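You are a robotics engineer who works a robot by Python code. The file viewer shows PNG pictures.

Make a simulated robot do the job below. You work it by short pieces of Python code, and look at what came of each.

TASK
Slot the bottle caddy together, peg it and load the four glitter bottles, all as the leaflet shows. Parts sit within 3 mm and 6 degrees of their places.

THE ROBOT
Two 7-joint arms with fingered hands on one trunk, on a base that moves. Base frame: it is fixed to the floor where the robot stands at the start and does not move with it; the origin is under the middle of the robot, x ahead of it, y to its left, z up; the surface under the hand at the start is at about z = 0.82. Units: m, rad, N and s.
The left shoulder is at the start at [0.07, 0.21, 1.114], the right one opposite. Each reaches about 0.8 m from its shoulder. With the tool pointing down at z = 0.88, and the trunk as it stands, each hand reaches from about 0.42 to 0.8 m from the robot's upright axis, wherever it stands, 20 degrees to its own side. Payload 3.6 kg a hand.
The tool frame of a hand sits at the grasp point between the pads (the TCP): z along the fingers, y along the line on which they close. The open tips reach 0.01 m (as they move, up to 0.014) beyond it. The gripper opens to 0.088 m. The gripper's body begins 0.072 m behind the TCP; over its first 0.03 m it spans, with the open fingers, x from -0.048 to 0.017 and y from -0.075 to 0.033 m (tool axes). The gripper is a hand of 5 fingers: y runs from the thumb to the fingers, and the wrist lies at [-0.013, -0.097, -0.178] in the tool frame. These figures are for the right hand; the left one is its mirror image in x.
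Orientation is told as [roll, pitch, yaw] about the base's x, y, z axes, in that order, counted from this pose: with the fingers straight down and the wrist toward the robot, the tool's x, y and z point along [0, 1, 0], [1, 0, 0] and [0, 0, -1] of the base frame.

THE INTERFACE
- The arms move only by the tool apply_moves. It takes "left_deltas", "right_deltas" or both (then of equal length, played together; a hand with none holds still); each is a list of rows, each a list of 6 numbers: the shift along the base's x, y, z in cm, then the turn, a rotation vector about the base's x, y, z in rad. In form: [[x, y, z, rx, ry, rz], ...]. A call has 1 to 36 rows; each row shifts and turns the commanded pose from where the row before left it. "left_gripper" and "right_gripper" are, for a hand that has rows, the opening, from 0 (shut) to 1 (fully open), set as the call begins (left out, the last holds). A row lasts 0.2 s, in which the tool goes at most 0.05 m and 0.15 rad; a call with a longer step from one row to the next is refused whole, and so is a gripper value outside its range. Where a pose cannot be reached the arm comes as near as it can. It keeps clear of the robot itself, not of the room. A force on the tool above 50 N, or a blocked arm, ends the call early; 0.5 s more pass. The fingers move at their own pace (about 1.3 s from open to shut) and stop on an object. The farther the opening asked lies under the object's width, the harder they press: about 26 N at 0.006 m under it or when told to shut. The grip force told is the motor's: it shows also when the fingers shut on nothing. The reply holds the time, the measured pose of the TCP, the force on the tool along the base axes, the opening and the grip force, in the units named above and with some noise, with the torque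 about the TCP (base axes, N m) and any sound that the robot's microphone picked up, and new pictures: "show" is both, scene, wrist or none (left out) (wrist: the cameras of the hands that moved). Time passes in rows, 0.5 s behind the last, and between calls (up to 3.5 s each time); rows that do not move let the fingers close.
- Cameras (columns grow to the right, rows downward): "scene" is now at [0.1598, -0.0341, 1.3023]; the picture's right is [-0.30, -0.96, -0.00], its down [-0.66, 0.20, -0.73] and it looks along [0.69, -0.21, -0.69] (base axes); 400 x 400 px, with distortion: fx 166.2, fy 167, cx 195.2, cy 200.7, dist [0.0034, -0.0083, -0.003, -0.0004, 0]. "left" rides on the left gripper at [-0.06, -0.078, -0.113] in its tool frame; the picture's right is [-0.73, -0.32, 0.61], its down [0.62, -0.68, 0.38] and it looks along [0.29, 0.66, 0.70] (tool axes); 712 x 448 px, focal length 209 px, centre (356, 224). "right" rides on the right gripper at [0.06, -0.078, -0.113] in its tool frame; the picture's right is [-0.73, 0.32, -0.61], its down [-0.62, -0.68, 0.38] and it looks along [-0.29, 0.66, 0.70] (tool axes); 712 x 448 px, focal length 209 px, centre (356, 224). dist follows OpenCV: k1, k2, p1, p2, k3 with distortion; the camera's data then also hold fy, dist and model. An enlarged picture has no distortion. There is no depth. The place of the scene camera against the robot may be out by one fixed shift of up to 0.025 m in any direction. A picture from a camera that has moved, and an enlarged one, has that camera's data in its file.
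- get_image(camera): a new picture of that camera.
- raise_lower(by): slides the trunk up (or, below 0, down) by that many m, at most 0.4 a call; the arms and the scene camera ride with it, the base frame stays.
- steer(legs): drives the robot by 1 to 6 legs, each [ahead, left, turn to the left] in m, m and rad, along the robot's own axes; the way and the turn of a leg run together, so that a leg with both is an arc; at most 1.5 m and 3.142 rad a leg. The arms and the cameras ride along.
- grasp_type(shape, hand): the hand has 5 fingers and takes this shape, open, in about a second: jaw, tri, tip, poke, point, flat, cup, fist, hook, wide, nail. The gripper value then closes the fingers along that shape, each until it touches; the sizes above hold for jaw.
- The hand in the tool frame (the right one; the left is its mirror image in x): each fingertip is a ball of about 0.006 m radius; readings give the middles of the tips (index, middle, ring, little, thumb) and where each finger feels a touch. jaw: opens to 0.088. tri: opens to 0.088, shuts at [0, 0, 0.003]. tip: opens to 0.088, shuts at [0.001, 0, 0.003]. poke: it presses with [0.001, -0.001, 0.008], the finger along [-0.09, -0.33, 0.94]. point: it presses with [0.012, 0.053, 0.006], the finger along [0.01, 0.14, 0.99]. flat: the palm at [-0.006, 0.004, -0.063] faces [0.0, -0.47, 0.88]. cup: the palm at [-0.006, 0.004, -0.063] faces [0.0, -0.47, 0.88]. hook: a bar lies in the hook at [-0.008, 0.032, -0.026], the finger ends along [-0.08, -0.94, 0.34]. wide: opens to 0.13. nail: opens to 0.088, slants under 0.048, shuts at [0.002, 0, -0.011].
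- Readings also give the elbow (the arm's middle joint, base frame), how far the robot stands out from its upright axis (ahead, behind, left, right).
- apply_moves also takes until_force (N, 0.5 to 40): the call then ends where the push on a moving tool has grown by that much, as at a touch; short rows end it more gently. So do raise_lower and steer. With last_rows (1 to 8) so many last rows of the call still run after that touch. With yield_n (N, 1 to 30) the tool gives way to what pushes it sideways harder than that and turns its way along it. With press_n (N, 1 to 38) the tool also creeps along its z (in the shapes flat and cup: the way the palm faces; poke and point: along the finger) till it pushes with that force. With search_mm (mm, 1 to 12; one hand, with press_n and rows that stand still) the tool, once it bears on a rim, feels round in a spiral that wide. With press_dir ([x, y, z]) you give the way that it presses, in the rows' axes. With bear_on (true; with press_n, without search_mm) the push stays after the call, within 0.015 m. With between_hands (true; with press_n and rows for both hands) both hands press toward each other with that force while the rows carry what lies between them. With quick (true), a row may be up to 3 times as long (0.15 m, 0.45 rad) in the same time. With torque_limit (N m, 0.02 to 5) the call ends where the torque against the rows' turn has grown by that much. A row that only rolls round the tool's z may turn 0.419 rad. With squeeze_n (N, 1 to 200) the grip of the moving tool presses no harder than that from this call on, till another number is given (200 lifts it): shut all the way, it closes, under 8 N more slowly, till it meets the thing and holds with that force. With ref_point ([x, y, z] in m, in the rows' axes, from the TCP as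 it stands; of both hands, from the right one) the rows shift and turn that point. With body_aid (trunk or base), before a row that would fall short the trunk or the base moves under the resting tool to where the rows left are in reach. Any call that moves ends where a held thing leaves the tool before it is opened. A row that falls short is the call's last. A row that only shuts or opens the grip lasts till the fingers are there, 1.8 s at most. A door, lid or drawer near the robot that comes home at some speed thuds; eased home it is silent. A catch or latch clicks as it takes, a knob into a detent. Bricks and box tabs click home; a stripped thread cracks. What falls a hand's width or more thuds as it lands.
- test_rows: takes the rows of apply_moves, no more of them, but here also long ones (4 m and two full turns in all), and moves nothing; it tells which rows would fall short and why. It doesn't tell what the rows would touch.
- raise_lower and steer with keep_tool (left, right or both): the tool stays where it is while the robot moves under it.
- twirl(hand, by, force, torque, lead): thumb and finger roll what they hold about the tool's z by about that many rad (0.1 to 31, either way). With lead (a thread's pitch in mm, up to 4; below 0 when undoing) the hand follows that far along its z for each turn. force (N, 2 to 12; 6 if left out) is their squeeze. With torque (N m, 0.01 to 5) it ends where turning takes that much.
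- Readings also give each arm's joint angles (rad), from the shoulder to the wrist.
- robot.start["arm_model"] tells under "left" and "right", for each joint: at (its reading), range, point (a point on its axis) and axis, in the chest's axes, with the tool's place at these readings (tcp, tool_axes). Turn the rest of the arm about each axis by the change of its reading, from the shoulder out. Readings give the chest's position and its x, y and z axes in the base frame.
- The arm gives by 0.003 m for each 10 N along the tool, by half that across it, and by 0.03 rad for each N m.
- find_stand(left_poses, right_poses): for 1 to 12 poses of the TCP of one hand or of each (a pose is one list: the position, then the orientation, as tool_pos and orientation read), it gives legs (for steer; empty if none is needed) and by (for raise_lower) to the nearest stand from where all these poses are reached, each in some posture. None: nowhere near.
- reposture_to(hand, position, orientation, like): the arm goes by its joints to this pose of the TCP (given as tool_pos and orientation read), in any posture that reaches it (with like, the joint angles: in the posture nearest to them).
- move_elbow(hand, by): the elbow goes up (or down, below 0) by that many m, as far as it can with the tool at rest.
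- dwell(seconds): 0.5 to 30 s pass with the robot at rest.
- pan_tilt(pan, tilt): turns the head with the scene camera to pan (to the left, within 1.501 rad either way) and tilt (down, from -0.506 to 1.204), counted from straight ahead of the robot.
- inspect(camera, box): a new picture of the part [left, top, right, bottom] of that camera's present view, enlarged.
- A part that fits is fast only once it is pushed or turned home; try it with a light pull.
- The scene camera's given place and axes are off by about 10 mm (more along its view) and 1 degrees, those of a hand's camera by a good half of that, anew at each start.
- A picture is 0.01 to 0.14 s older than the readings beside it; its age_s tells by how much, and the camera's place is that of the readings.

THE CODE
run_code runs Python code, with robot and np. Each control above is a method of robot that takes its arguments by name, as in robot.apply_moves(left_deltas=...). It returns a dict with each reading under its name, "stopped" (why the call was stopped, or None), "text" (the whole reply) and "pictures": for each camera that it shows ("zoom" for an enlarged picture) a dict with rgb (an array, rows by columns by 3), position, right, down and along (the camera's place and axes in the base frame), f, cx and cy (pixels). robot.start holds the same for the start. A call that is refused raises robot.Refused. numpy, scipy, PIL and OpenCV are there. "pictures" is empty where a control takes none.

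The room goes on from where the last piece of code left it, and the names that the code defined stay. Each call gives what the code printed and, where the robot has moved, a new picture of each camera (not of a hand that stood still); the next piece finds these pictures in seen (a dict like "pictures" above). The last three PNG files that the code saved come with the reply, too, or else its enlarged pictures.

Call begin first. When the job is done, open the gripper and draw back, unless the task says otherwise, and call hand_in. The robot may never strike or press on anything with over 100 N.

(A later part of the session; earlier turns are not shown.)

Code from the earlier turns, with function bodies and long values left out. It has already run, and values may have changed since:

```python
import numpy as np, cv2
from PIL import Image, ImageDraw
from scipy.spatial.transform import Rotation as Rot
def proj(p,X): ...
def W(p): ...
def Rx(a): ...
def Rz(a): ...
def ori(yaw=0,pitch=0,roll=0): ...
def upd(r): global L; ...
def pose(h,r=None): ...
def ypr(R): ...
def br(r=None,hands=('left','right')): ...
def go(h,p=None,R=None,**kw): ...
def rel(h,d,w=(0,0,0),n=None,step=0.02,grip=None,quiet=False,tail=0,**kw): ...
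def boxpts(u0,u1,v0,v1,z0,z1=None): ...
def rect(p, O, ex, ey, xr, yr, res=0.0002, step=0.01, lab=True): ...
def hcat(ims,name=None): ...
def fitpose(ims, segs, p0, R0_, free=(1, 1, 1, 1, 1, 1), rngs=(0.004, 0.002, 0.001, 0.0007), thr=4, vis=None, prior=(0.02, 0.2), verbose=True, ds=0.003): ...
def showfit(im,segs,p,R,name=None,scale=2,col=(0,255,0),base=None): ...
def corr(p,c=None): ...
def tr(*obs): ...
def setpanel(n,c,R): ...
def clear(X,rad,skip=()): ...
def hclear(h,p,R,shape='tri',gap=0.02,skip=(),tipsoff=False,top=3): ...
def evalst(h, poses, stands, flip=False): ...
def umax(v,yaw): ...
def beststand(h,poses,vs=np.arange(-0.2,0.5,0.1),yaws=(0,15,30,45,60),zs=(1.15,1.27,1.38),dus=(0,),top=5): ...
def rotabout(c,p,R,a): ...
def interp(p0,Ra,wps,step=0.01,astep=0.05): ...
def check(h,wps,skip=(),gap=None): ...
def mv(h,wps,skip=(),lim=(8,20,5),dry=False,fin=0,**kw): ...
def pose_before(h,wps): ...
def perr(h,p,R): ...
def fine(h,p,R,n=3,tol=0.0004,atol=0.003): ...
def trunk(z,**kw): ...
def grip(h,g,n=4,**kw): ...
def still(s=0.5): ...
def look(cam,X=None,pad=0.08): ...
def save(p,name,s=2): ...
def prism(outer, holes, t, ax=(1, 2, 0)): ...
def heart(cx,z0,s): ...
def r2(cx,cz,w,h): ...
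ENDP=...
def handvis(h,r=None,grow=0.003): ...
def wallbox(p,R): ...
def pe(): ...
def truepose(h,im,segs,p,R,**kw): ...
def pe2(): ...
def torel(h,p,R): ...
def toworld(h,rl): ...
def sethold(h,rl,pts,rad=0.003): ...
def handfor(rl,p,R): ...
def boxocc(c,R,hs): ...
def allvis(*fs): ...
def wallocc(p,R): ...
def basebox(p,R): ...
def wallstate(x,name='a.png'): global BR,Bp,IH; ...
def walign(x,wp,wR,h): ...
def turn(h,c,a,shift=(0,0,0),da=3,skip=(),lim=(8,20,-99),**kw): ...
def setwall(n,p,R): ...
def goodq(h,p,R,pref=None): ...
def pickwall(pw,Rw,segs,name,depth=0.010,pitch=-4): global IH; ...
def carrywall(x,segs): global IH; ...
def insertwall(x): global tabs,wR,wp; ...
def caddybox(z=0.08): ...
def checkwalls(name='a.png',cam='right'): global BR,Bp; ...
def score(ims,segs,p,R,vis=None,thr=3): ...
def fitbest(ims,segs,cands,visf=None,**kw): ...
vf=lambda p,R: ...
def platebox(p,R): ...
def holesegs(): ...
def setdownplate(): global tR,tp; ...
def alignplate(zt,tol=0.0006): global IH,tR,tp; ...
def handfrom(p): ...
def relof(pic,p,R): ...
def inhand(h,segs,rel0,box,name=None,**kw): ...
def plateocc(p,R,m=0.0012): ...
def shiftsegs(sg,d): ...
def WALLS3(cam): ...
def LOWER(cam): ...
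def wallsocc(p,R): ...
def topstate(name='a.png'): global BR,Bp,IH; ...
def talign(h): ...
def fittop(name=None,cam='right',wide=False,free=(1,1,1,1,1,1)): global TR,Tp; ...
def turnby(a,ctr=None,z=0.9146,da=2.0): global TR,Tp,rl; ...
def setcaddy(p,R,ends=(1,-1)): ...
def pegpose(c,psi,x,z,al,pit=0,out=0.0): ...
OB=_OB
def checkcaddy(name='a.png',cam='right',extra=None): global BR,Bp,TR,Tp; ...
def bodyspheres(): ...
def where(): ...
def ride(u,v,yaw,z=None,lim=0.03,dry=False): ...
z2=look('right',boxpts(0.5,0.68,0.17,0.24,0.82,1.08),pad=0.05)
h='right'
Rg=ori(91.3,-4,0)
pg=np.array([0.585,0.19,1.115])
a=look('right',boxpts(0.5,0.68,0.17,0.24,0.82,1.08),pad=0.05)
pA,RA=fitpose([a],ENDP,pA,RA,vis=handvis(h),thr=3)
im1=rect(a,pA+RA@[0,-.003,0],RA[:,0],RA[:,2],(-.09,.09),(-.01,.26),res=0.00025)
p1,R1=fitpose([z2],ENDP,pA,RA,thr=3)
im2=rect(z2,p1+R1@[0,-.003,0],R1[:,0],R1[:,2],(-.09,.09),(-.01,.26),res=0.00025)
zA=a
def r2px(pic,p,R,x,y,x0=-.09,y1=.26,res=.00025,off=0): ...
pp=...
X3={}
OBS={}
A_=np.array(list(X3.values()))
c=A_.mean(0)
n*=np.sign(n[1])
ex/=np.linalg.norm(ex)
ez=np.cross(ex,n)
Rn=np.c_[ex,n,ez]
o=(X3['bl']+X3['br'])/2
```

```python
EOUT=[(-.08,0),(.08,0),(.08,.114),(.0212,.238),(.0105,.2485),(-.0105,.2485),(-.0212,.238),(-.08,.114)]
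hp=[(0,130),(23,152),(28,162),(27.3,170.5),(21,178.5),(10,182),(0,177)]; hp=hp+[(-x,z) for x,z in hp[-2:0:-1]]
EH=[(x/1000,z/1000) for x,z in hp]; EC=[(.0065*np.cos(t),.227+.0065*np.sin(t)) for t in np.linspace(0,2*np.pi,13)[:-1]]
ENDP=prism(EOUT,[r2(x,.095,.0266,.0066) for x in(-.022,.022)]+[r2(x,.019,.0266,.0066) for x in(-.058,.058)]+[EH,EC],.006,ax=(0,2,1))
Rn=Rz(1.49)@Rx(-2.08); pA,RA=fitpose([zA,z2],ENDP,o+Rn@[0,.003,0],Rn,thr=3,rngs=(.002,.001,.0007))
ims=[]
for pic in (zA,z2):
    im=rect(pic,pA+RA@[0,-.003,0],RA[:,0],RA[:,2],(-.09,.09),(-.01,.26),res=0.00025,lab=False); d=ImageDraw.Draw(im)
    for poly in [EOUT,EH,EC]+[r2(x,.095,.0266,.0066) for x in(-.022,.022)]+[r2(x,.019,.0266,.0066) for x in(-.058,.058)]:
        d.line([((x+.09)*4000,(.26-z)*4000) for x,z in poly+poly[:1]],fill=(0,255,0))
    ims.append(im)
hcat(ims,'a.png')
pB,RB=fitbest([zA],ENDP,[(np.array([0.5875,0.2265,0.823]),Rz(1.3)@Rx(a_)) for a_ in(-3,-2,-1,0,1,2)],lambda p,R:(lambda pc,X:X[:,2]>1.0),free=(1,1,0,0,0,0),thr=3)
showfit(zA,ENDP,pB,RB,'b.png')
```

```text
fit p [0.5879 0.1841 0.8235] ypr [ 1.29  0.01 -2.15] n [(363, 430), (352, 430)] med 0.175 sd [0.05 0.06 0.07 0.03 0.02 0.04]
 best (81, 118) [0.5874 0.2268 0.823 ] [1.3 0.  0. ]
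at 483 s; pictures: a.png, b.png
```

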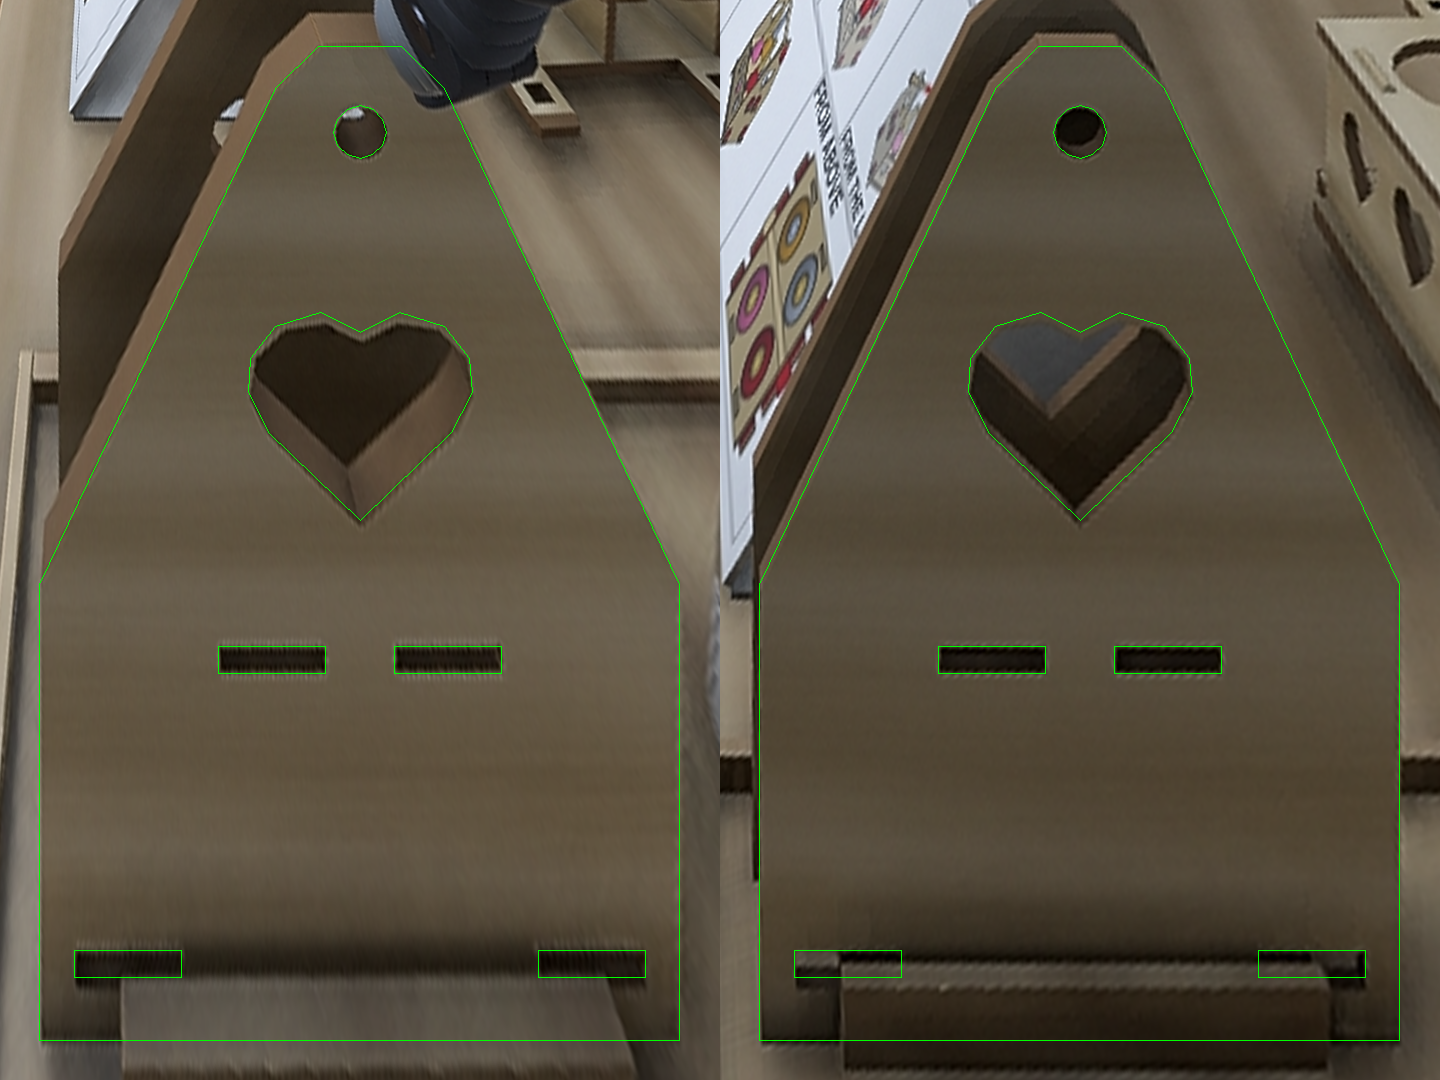

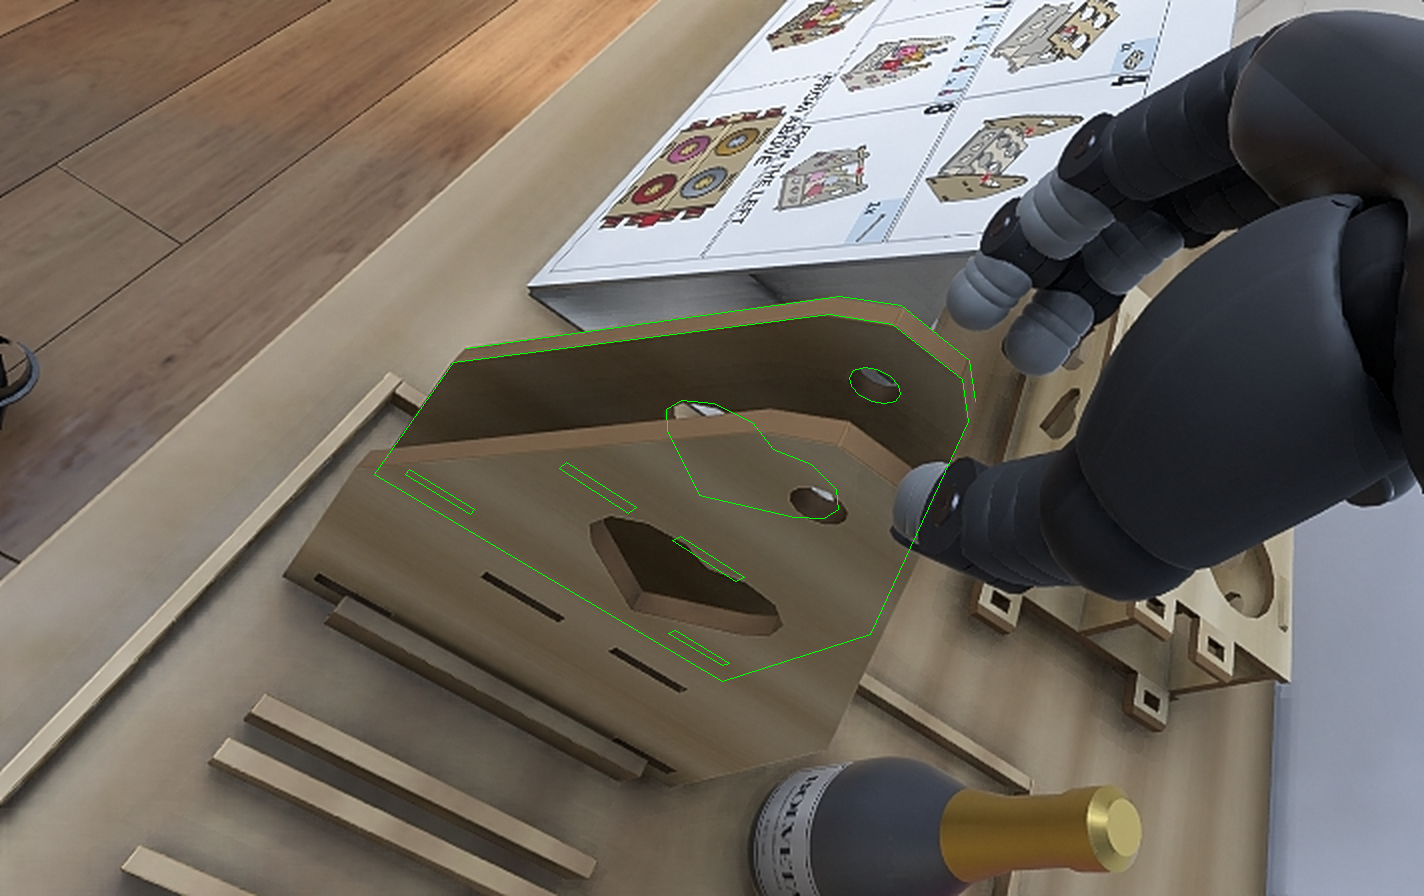

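```python
hp=[(0,129.5),(23.5,152),(28,162),(27.3,170),(20,178.3),(8,180),(0,176.7)]; hp=hp+[(-x,z) for x,z in hp[-2:0:-1]]
EH=[(x/1000,z/1000) for x,z in hp]
ENDP=prism(EOUT,[r2(x,.095,.0266,.0066) for x in(-.022,.022)]+[r2(x,.019,.0266,.0066) for x in(-.058,.058)]+[EH,EC],.006,ax=(0,2,1))
setpanel('endA',pA,RA); setpanel('endB',pB,RB)
G=pA+RA@[-0.001,-0.001,.2395]; pg=G-Rg@[0,0,.007]; print(pg, hclear(h,pg,Rg,'tri',0.016,skip=('endA',)))
go(h,pg+[0,0,0.025],Rg,grip=0.2,quiet=True); fine(h,pg+[0,0,0.025],Rg); br(None,h)
r=go(h,pg,Rg,step=0.004,until_force=3)
a=look(h,boxpts(0.53,0.65,0.17,0.23,0.98,1.1),pad=0.05); showfit(a,ENDP,pA,RA,'a.png'); print(L['right_fingertips'])
```

```text
[0.5868 0.1915 1.0699] [(4, 'endB', 22), (108, 'leaf', 37), (137, 'silver', 29)]
t=486.7 stop=None baseT=(0.026,0.149,10.1) chest_z=1.3451
 right: p=[0.5866 0.1919 1.0942] ypr=[91.3 -4.1 -0.1] F=[-0.4 -0.5  0. ] M=[-0.01 -0.01 -0.01] gap=0.0178 gf=0.1 el=[ 0.421 -0.146  1.304] q=[ 1.43  0.61 -1.6   1.44  1.95 -0.87 -0.78]
t=488.5 stop=None baseT=(0.026,0.149,10.1) chest_z=1.3451
 right: p=[0.5876 0.1908 1.0699] ypr=[91.3 -4.1 -0.1] F=[-0.4  0.2  0.2] M=[0.03 0.   0.01] gap=0.0178 gf=0.1 el=[ 0.418 -0.143  1.293] q=[ 1.38  0.6  -1.6   1.41  1.94 -0.85 -0.82]
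[[0.0062, 0.0154, 0.0035], [-0.0071, 0.0147, 0.0029], [-0.0209, -0.0055, -0.0464], [-0.0307, -0.0071, -0.0516], [0.001, -0.0167, 0.002]]
at 488 s; pictures: scene, right, a.png
```

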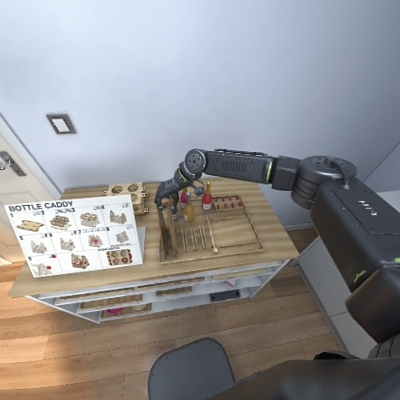

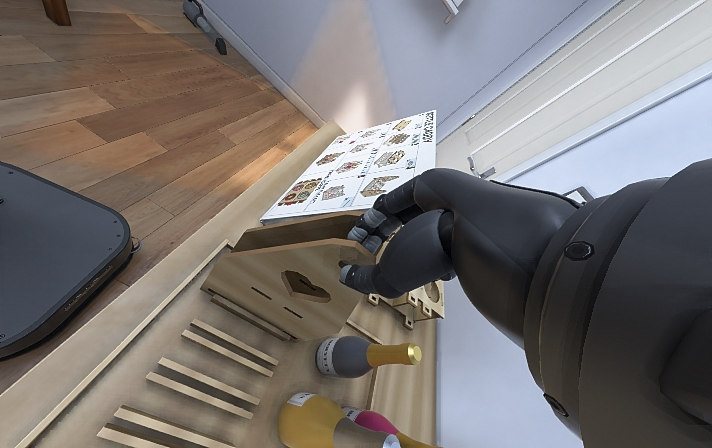

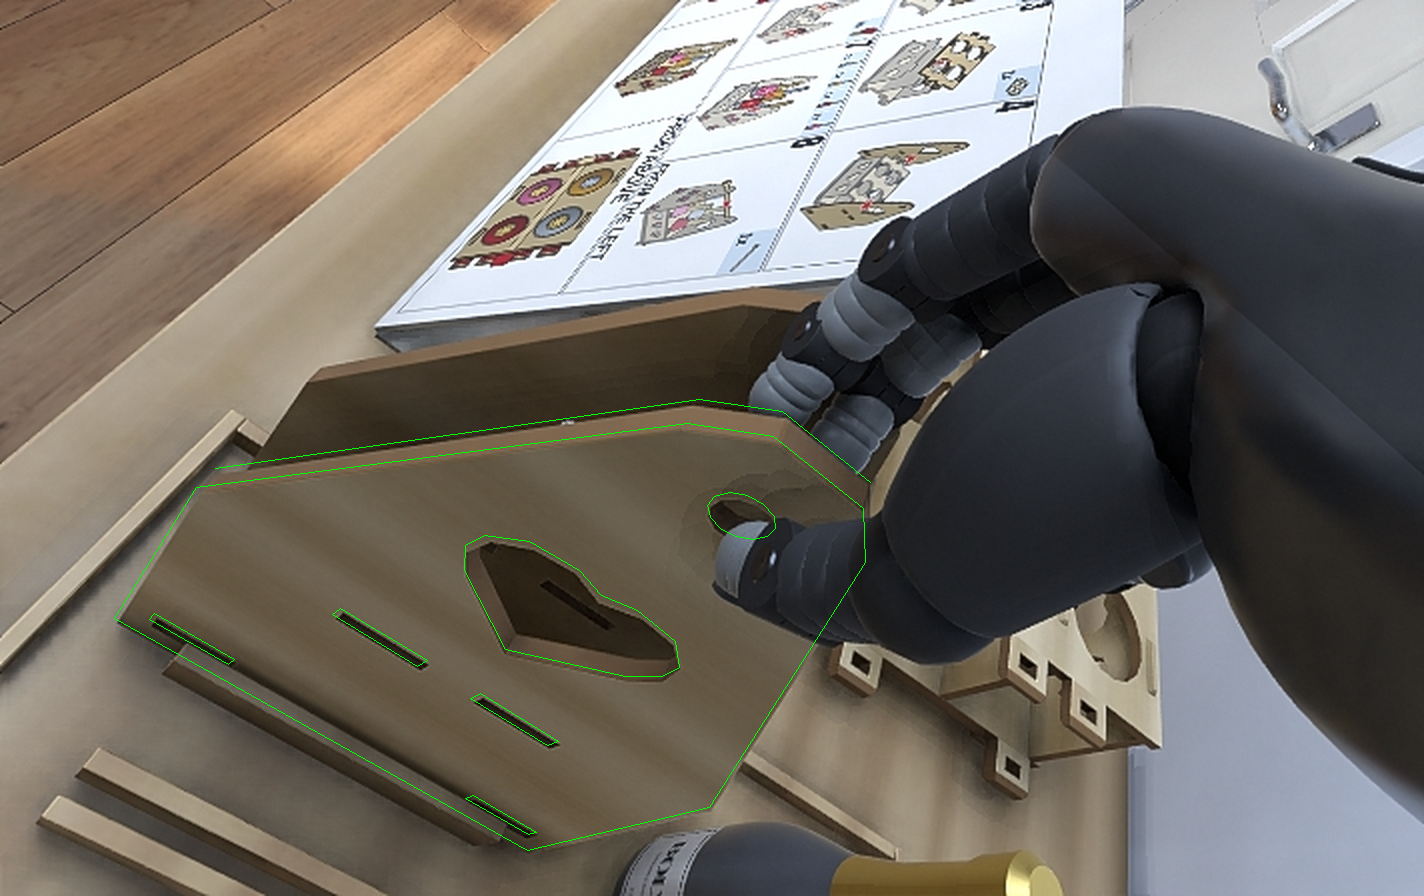

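```python
def panbox(p,R): return np.array([p+R@[x,0,z] for x,z in EOUT])
def wy(R): return np.degrees(Rot.from_matrix(R).as_euler('xyz'))[::-1].round(2)
rl=inhand(h,ENDP,torel(h,pA,RA),panbox)
grip(h,0.0,n=5,squeeze_n=200)
rl=inhand(h,ENDP,rl,panbox,'a.png')
rel(h,[0,0,0.005],n=3,tail=2,until_force=6)
rl=inhand(h,ENDP,rl,panbox,'b.png'); print(L['right_fingertips']); print(rl[1].T@(np.array([0,0,.007])-rl[0]))
```

```text
in hand (314, 392) [ -0.7 -23.5 245.8] change [-1.   0.6  0.6] [ 0.04 -0.18  0.05] world [0.5895 0.1836 0.8229] [ 1.2 -0.2 -2.2]
t=490.4 stop=None baseT=(0.026,0.149,10.1) chest_z=1.3451
 right: p=[0.5875 0.1909 1.0695] ypr=[91.3 -4.1 -0.1] F=[ 0.9 -0.4 -0.8] M=[ 0.06 -0.01 -0.04] gap=0.0002 gf=26.0 el=[ 0.418 -0.143  1.293] q=[ 1.38  0.6  -1.6   1.41  1.94 -0.85 -0.82]
  | left_mean force: [-0.03, -0.05, -0.04]
  | right_mean force: [0.11, -0.09, 0.21]
  | right_touch: [[0.0087, 0.0016, 0.0043], [-0.0065, 0.0027, 0.0035], -, -, [-0.0001, -0.0041, 0.0038]]
 in hand (300, 391) [ -0.4 -23.5 245. ] change [ 0.3 -0.  -0.8] [-0.82  0.05 -0.32] world [0.5892 0.1838 0.8232] [ 1.5 -0.2 -1.3]
t=491.8 stop=None baseT=(0.026,0.149,10.1) chest_z=1.3451
 right: p=[0.5878 0.1897 1.0736] ypr=[91.1 -4.1 -0.1] F=[ 0.2 -0.4 -0.6] M=[-0.01  0.01 -0.04] gap=0.0002 gf=26.1 el=[ 0.419 -0.146  1.294] q=[ 1.38  0.6  -1.59  1.42  1.94 -0.86 -0.81]
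  | left_mean force: [-0.12, -0.14, -0.41]
  | right_mean force: [0.19, 0.13, -1.45]
  | right_touch: [[0.0082, 0.0013, 0.0044], [-0.0066, 0.0023, 0.0026], -, -, [0.0009, -0.0043, 0.0035]]
 in hand (288, 387) [  0.7 -23.7 245.1] change [ 1.1 -0.1  0.1] [ 0.01  0.26 -0.1 ] world [0.5866 0.1852 0.8287] [ 1.6  0.1 -1.3]
[[0.0083, 0.0037, 0.004], [-0.0069, 0.005, 0.0026], [-0.0205, -0.0054, -0.0546], [-0.0311, -0.005, -0.0592], [0.0, -0.0079, 0.0026]]
[-0.0002  0.001   0.2393]
at 492 s; pictures: scene, right, a.png, b.png
```

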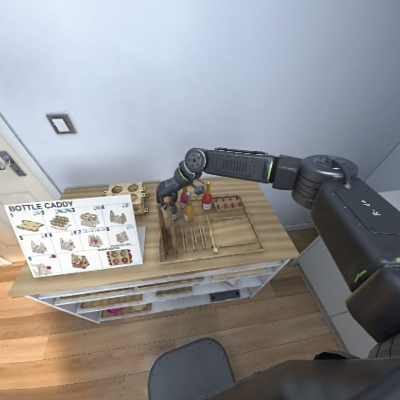

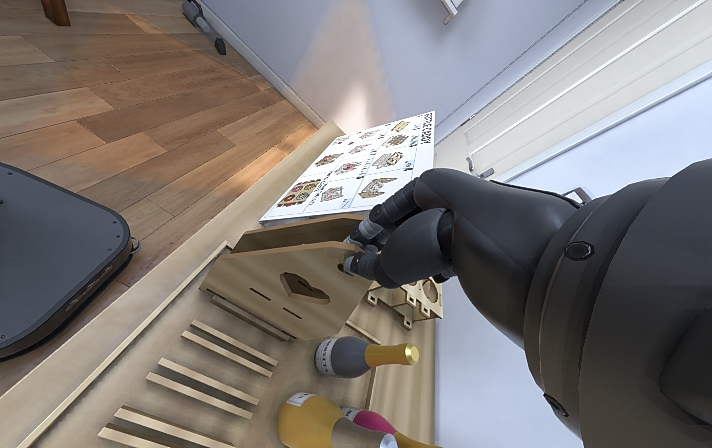

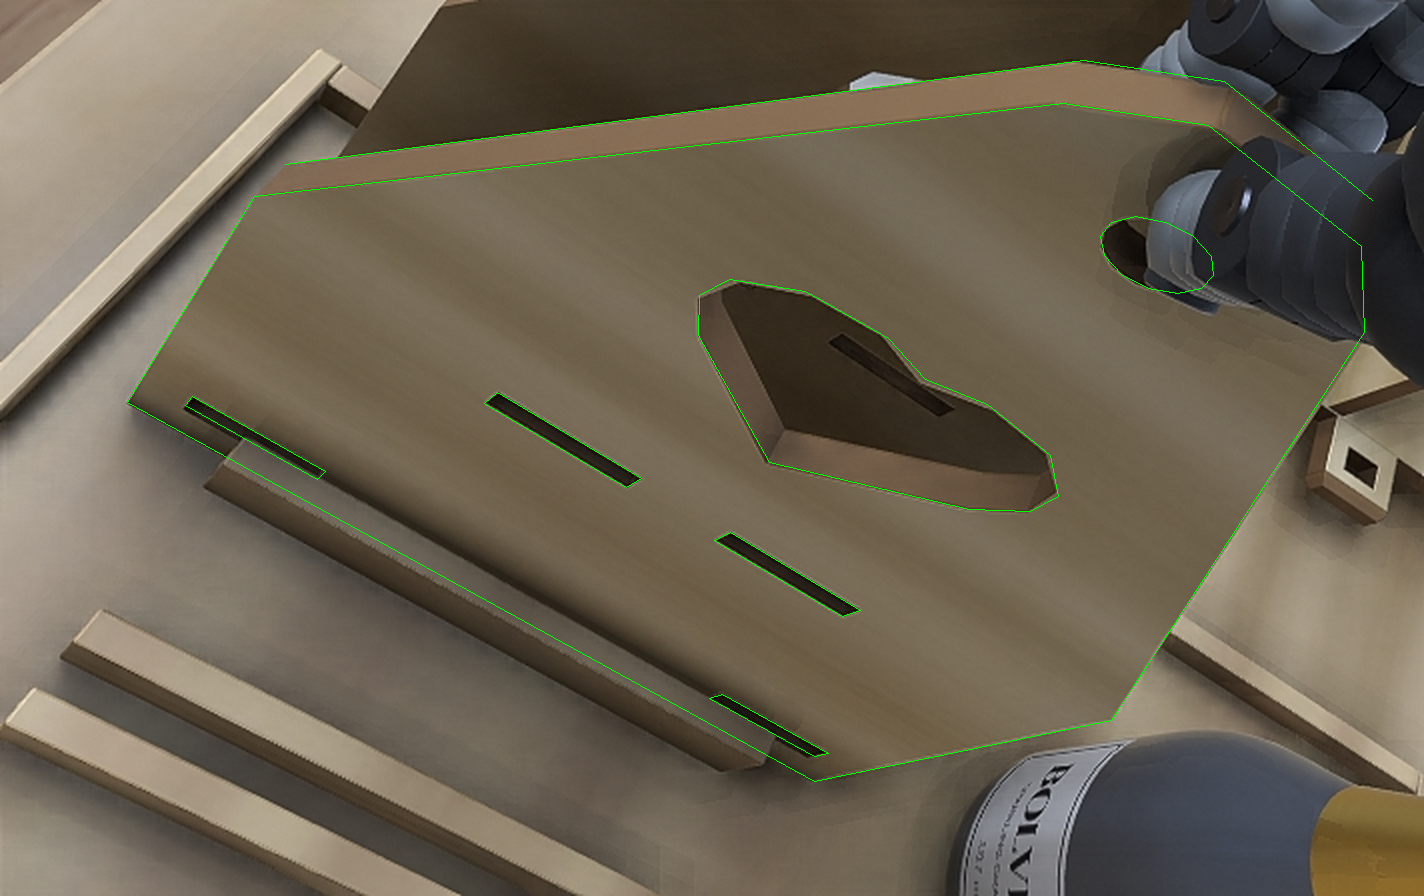

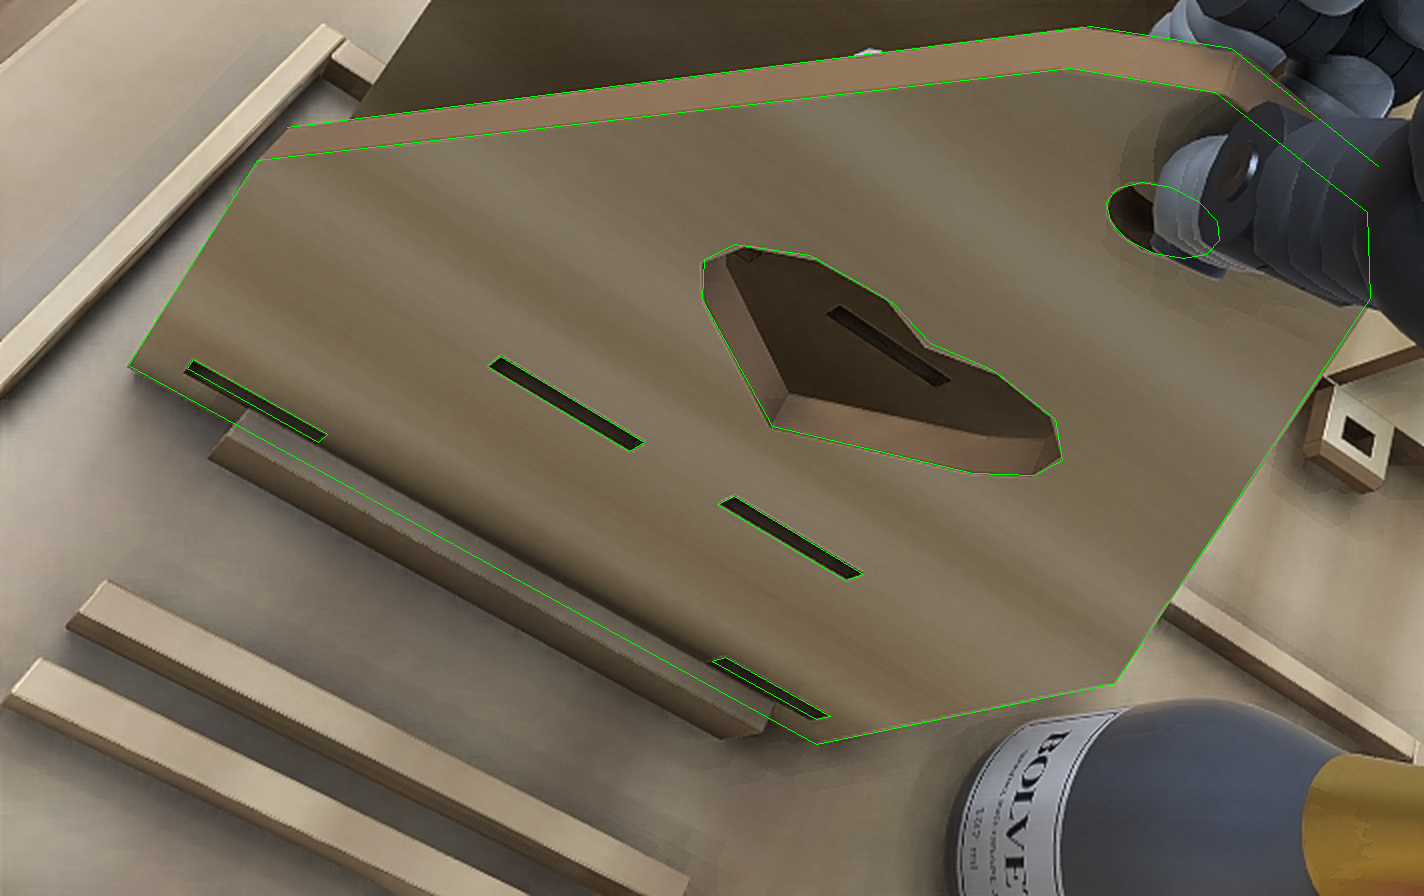

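```python
rel(h,[0,0,0.03],n=6,tail=2,until_force=5)
rl=inhand(h,ENDP,rl,panbox,'a.png'); print(rl[1].T@(np.array([0,0,.007])-rl[0]))
still(2)
rl=inhand(h,ENDP,rl,panbox); print(rl[1].T@(np.array([0,0,.007])-rl[0]))
```

```text
t=493.7 stop=None baseT=(0.026,0.149,10.1) chest_z=1.3451
 right: p=[0.5875 0.1912 1.1054] ypr=[91.1 -3.7 -0. ] F=[ 0.2  0.2 -0.6] M=[ 0.04 -0.01 -0.01] gap=0.0002 gf=26.2 el=[ 0.424 -0.147  1.308] q=[ 1.44  0.61 -1.57  1.45  1.93 -0.91 -0.76]
  | left_mean force: [-0.22, 0.59, -0.1]
  | right_mean force: [-0.1, 0.32, -1.11]
  | right_touch: [[0.008, 0.0016, 0.0039], [-0.0069, 0.002, 0.0032], -, -, [0.0005, -0.0045, 0.0032]]
 in hand (309, 389) [  4.8 -23.6 245.3] change [4.1 0.1 0.1] [ 0.05  1.28 -2.07] world [0.5818 0.1828 0.8586] [ 3.8  1.4 -1.9]
[-0.0006  0.0006  0.2395]
 in hand (332, 390) [  2.5 -23.6 245.4] change [-2.3 -0.   0.1] [-0.01 -0.81  2.47] world [0.5841 0.1829 0.8581] [ 1.3  0.8 -1.9]
[-0.0005  0.0008  0.2396]
at 496 s; pictures: scene, right, a.png
```

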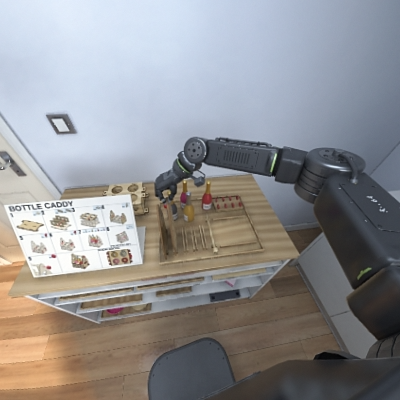

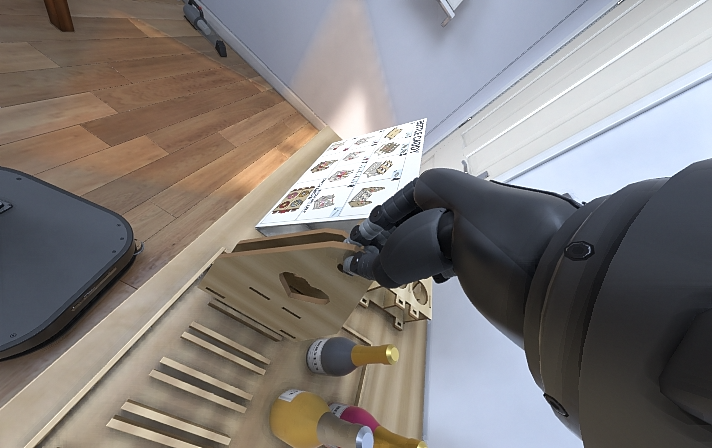

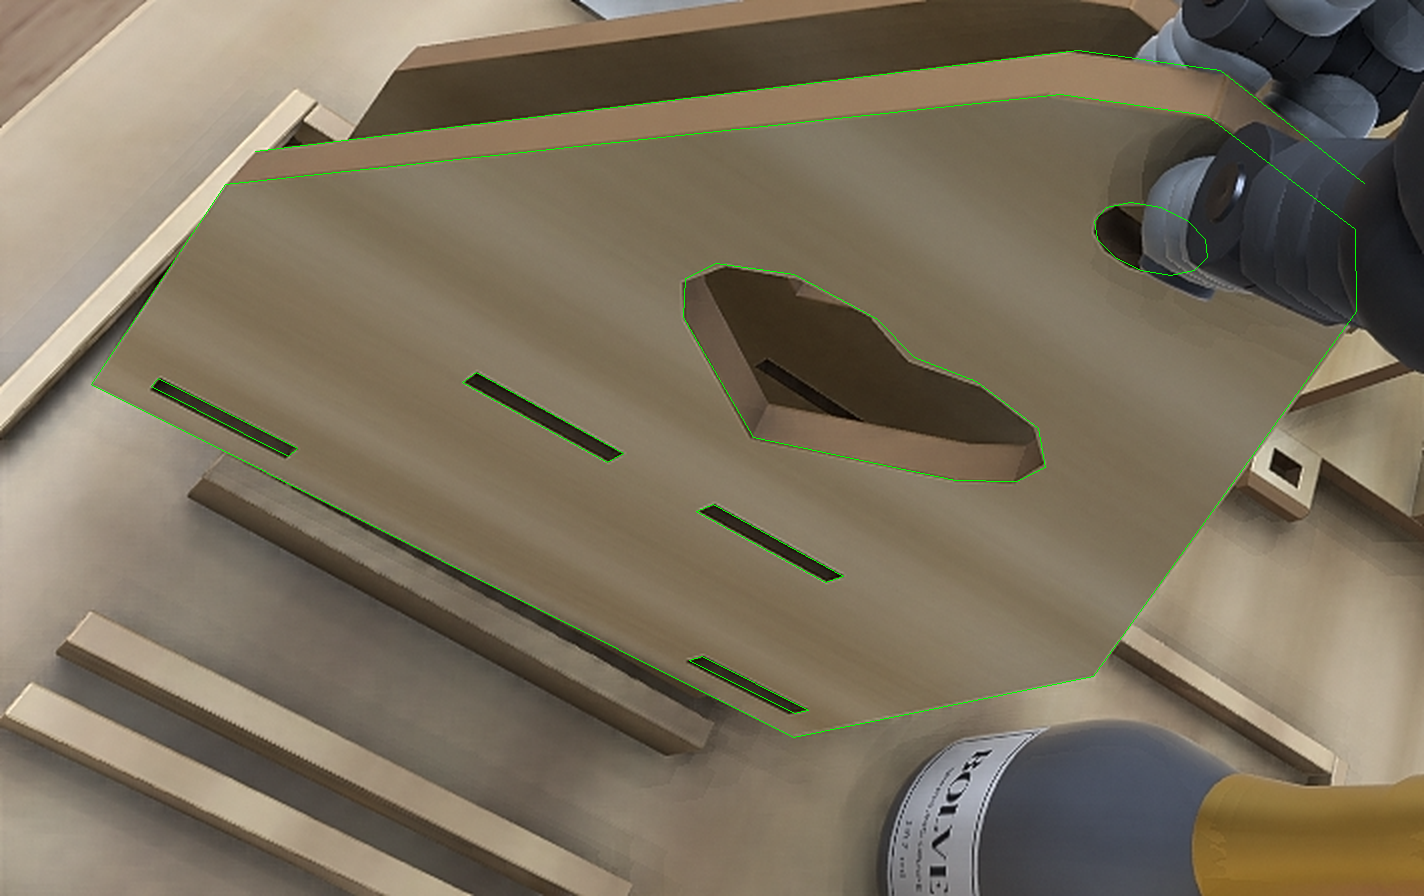

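```python
for i in range(3):
    still(0.7); rl=inhand(h,ENDP,rl,panbox)
print(rl[1].T@(np.array([0,0,.007])-rl[0]))
p0,R0h=pose(h)
go(h,p0,Rx(-3)@R0h,astep=0.015,quiet=True); still(1); print(ypr(pose(h)[1]).round(1)); rl=inhand(h,ENDP,rl,panbox)
go(h,p0,Rx(2)@R0h,astep=0.015,quiet=True); still(1); print(ypr(pose(h)[1]).round(1)); rl=inhand(h,ENDP,rl,panbox)
print(rl[1].T@(np.array([0,0,.007])-rl[0]))
```

```text
in hand (335, 390) [  3.  -24.  245.4] change [ 0.5 -0.4  0. ] [0.11 0.11 0.02] world [0.5837 0.1825 0.8581] [ 1.3  0.9 -2. ]
 in hand (331, 390) [  3.2 -23.9 245.4] change [ 0.2  0.2 -0. ] [-0.03  0.04  0.01] world [0.5835 0.1826 0.8581] [ 1.3  0.9 -2. ]
 in hand (335, 390) [  3.  -24.  245.4] change [-0.2 -0.1 -0. ] [ 0.01  0.05 -0.56] world [0.5836 0.1825 0.8581] [ 1.8  0.9 -2. ]
[-0.0007  0.0008  0.2396]
[91.3 -0.6  0.2]
 in hand (328, 391) [  2.2 -22.9 245.5] change [-0.8  1.1  0.1] [-0.3  -0.09 -0.46] world [0.5854 0.1701 0.8592] [ 2.2  0.9 -4.6]
[91.3 -6.  -0.1]
 in hand (314, 390) [  2.8 -24.9 245.3] change [ 0.6 -2.  -0.2] [ 0.54  0.13 -0.05] world [0.5842 0.1917 0.8566] [2.4 0.8 0.1]
[-0.0008  0.0007  0.2396]
at 503 s; pictures: scene, 831_zoom.png, 835_zoom.png, 839_zoom.png
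```

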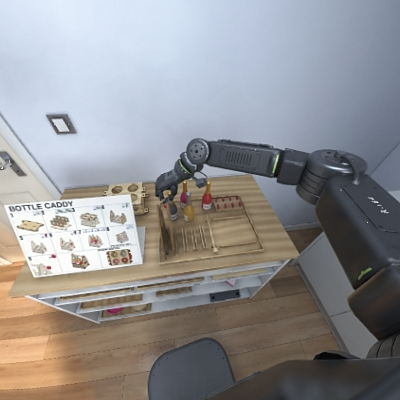

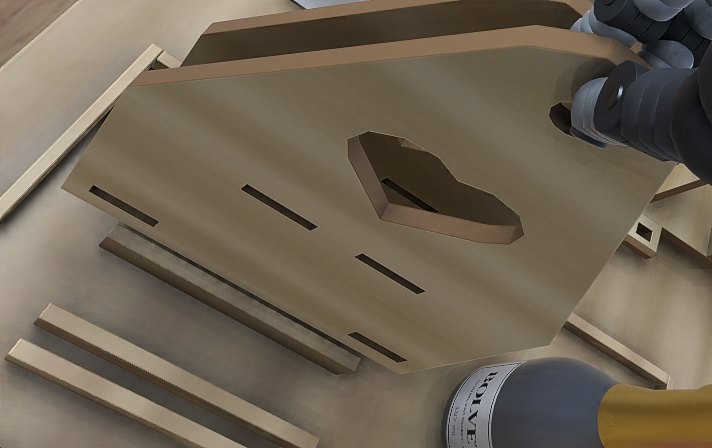

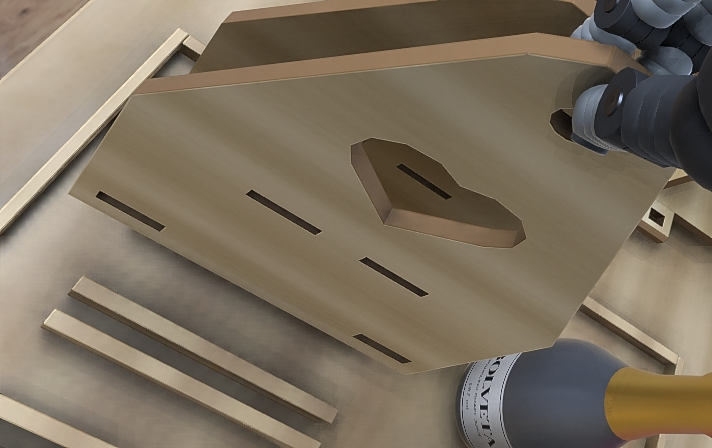

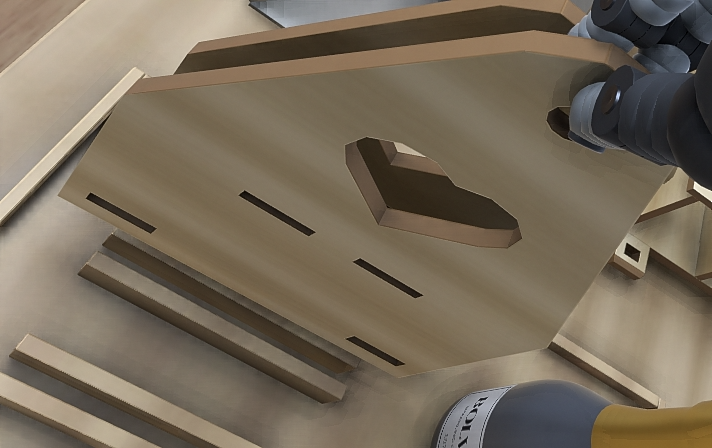

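```python
PANPTS=np.array([[x,0,z] for x,z in EOUT]+[[x,0,0] for x in np.linspace(-.06,.06,7)]+[[s*.08,0,z] for s in(-1,1) for z in(.03,.06,.09)]+[[s*.05,0,.176] for s in(-1,1)])
sethold(h,rl,PANPTS); OB.pop('endA')
Rg=ori(91.3,-5.9,0)
mv(h,([0.5875,0.185,1.30],Rg),step=0.012)
rl=inhand(h,ENDP,rl,panbox)
for tgt in [([0.72,0.18,1.30],Rg),([0.76,0.18,1.30],Rg),([0.62,0.0,1.36],ori(70,-5.9,0)),([0.66,-0.03,1.36],ori(62,-5.9,0)),([0.66,-0.03,1.30],ori(62,-5.9,0))]:
    mv(h,tgt,dry=True)
```

```text
check {'hand': (38, 'endB', 23), 'arm': (211, 'endB'), 'held': (27, 'endB'), 'margin': 0.22, 'err': 0.0001, 'q': array([ 1.75,  0.61, -1.45,  1.4 ,  2.11, -1.19, -0.64])} 
t=506.9 stop=None baseT=(0.026,0.149,10.1) chest_z=1.339
 right: p=[0.5884 0.1845 1.3003] ypr=[91.3 -6.  -0.1] F=[-0.4  1.  -1. ] M=[-0.01  0.01  0.02] gap=0.0002 gf=25.5 el=[ 0.421 -0.151  1.39 ] q=[ 1.74  0.61 -1.43  1.39  2.1  -1.22 -0.63]
  | right_touch: [[0.0074, 0.0015, 0.0043], [-0.0076, 0.0024, 0.0039], -, -, [-0.0004, -0.0049, 0.003]]
  arm clear (379, 'endB')
 in hand (316, 386) [  2.1 -25.6 245.1] change [-0.8 -0.7 -0.2] [ 0.18 -0.1  -0.21] world [0.5866 0.1842 1.0539] [ 2.6  0.8 -0.1]
check {'hand': (218, 'endB', 23), 'arm': (278, 'wall'), 'held': (36, 'endB'), 'margin': 0.02, 'err': 0.0155, 'q': array([ 1.87,  0.14, -2.11,  0.34,  2.84, -1.39, -1.27])} right hand would fall short: row 1 (row 1: joint 6 at its end (1 is at the shoulder); short by 0.03 m and 0.0 rad; no clear posture reaches the last pose from here; it does with the base 0.1 m ahead and 0.0 to the left; it does with the tool turned by [0.192, -0.489, -0.035] rad about the base axes; with body_aid the robot looks for a place from which the rows are in reach)
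check {'hand': (210, 'wall', 2), 'arm': (274, 'wall'), 'held': (36, 'endB'), 'margin': 0.02, 'err': 0.0429, 'q': array([ 1.9 ,  0.25, -2.08,  0.56,  2.83, -1.2 , -1.26])} right hand would fall short: row 1 (row 1: joint 5, 6 at its end (1 is at the shoulder); short by 0.066 m and 0.0 rad; no clear posture reaches the last pose from here; it does with the base 0.2 m ahead and 0.0 to the left; with body_aid the robot looks for a place from which the rows are in reach)
check {'hand': (223, 'endB', 23), 'arm': (385, 'endB'), 'held': (45, 'endB'), 'margin': 0.05, 'err': 0.0001, 'q': array([ 1.88,  0.97, -1.41,  1.39,  2.07, -1.36, -0.54])} 
check {'hand': (222, 'endB', 23), 'arm': (379, 'wall'), 'held': (44, 'endB'), 'margin': 0.06, 'err': 0.0001, 'q': array([ 1.89,  0.93, -1.44,  1.22,  2.02, -1.36, -0.55])} 
check {'hand': (220, 'endB', 23), 'arm': (379, 'wall'), 'held': (45, 'endB'), 'margin': 0.19, 'err': 0.0001, 'q': array([ 1.77,  1.  , -1.46,  1.34,  2.01, -1.23, -0.57])}
at 507 s; pictures: scene, right, 844_zoom.png
```

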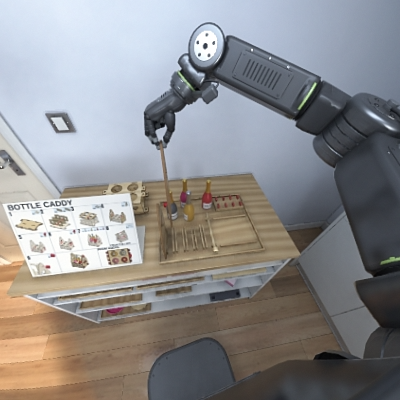

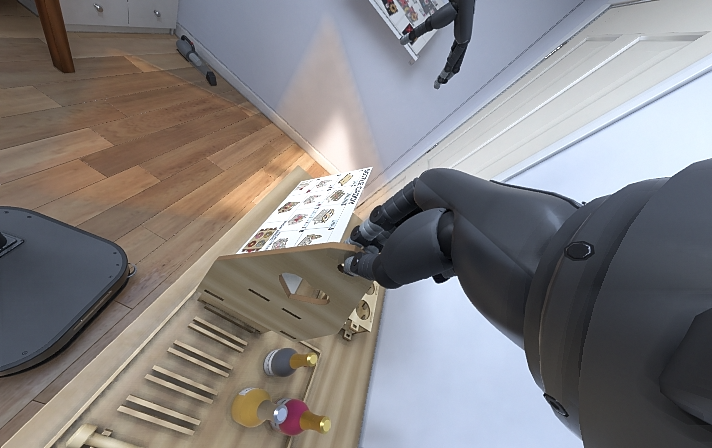

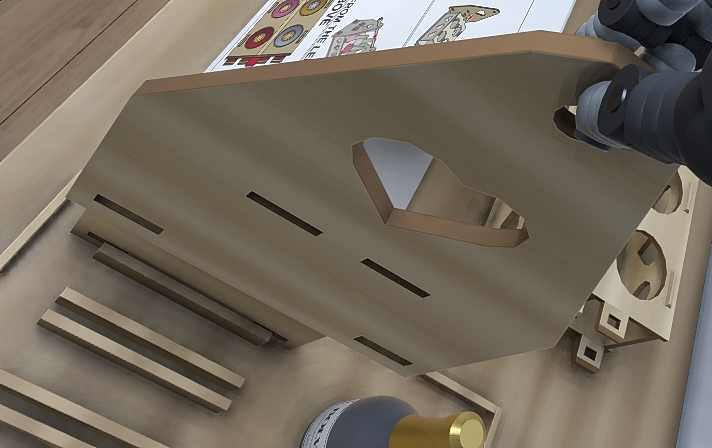

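```python
mv(h,([0.66,-0.03,1.335],ori(62,-5.9,0)),step=0.012,astep=0.04)
rl=inhand(h,ENDP,rl,panbox); print(rl[1].T@(np.array([0,0,.007])-rl[0]))
ride(0.149,0.35,40,1.395,dry=True)
```

```text
check {'hand': (221, 'endB', 23), 'arm': (379, 'wall'), 'held': (45, 'endB'), 'margin': 0.11, 'err': 0.0001, 'q': array([ 1.84,  0.96, -1.45,  1.28,  2.02, -1.3 , -0.55])} 
t=511.5 stop=None baseT=(0.026,0.149,10.1) chest_z=1.3392
 right: p=[ 0.66   -0.0313  1.3351] ypr=[61.9 -5.8  0.5] F=[-0.5  0.2 -1.4] M=[ 0.01  0.   -0.01] gap=0.0002 gf=26.4 el=[ 0.36  -0.243  1.397] q=[ 1.84  0.96 -1.45  1.26  2.02 -1.31 -0.56]
  | right_touch: [[0.0068, 0.0014, 0.0044], [-0.0082, 0.0025, 0.0033], -, -, [0.0004, -0.0043, 0.0028]]
  arm clear (377, 'wall')
 in hand (320, 393) [  2.9 -24.2 245.4] change [0.9 1.4 0.3] [-0.42  0.26 -0.07] world [ 0.6561 -0.0295  1.0864] [-26.6   1.4   0.3]
[-0.0012  0.001   0.2397]
ride ((0.08189864075783694, 'leaf'), ('z', 't', 'r'))
at 512 s; pictures: scene, right, 854_zoom.png
```

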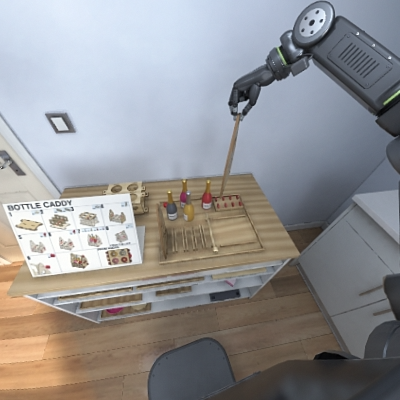

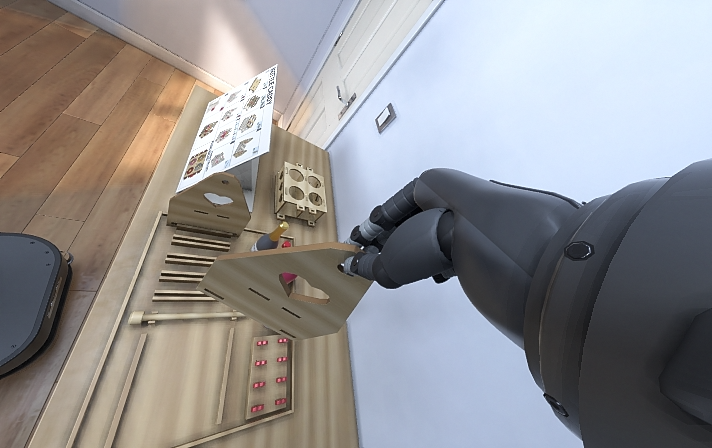

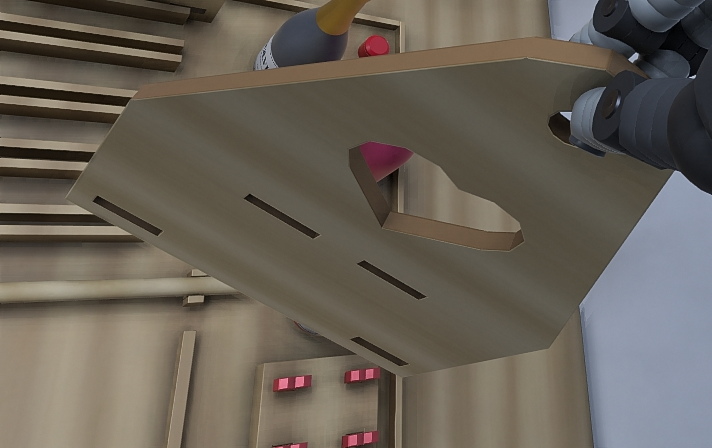

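```python
def ride(u,v,yaw,z=None,lim=0.03,dry=False,**kw):
    u0,v0,y0=where(); z0=L['chest position'][2]; z=z0 if z is None else z
    X,rad=bodyspheres(); Xl=(X-[u0,v0,z0])@Rz(y0); best=None
    for order in(('z','t','r'),('z','r','t'),('t','r','z'),('r','t','z')):
        s=np.array([u0,v0,y0,z0]); m=(9,''); 
        for o in order:
            e=s.copy()
            if o=='t': e[:2]=u,v
            if o=='r': e[2]=yaw
            if o=='z': e[3]=z
            for t in np.linspace(0,1,25):
                c=s+(e-s)*t; b,wn=clear((Xl@Rz(c[2]).T+[c[0],c[1],c[3]])[None],rad); m=min(m,(min(float(b[0]),0.12),wn[0]))
                if c[0]>umax(c[1],c[2])+0.016: m=min(m,(0.0,'cabinet'))
            s=e
        if best is None or m[0]>best[0][0]+0.005: best=(m,order)
    print('ride',best)
    if dry: return
    if best[0][0]<lim: raise RuntimeError('ride not made')
    for o in best[1]:
        if o=='z' and abs(z-L['chest position'][2])>0.008: r=trunk(z,**kw)
        elif o=='t':
            a,b,c=where(); d=Rz(-c)@[u-a,v-b,0]
            if np.linalg.norm(d)<0.005: continue
            r=upd(robot.steer(legs=[[float(d[0]),float(d[1]),0]],**kw))
        elif o=='r':
            if abs(yaw-where()[2])<1: continue
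            r=upd(robot.steer(legs=[[0,0,float(np.radians(yaw-where()[2]))]],**kw))
        else: continue
        if r['stopped']: br(r); raise RuntimeError('stopped')
    br(None,'right')
def gp(rl): return (rl[1].T@(np.array([0,0,.007])-rl[0])*1000).round(1)
ride(0.149,0.35,40,1.395,until_force=15)
still(1); rl=inhand(h,ENDP,rl,panbox); print(gp(rl))
```

```text
ride ((0.08189864075783694, 'leaf'), ('z', 't', 'r'))
t=525.6 stop=None baseT=(0.154,0.351,39.6) chest_z=1.3938
 right: p=[0.7897 0.5047 1.3887] ypr=[91.4 -5.7  0.5] F=[-0.6 -0.1 -1.2] M=[ 0.01 -0.01  0.  ] gap=0.0002 gf=25.4 el=[0.633 0.174 1.45 ] q=[ 1.86  0.96 -1.47  1.26  2.04 -1.3  -0.56]
  | right_touch: [[0.0072, 0.0015, 0.0037], [-0.0074, 0.0008, 0.0036], -, -, [-0.0005, -0.0043, 0.0031]]
 in hand (302, 392) [  0.8 -23.  245.7] change [-2.1  1.2  0.3] [-0.25 -0.64  0.63] world [0.7882 0.5044 1.1424] [2.1 0.8 0.4]
[ -1.    0.8 239.8]
at 527 s; pictures: scene, right, left, 861_zoom.png
```

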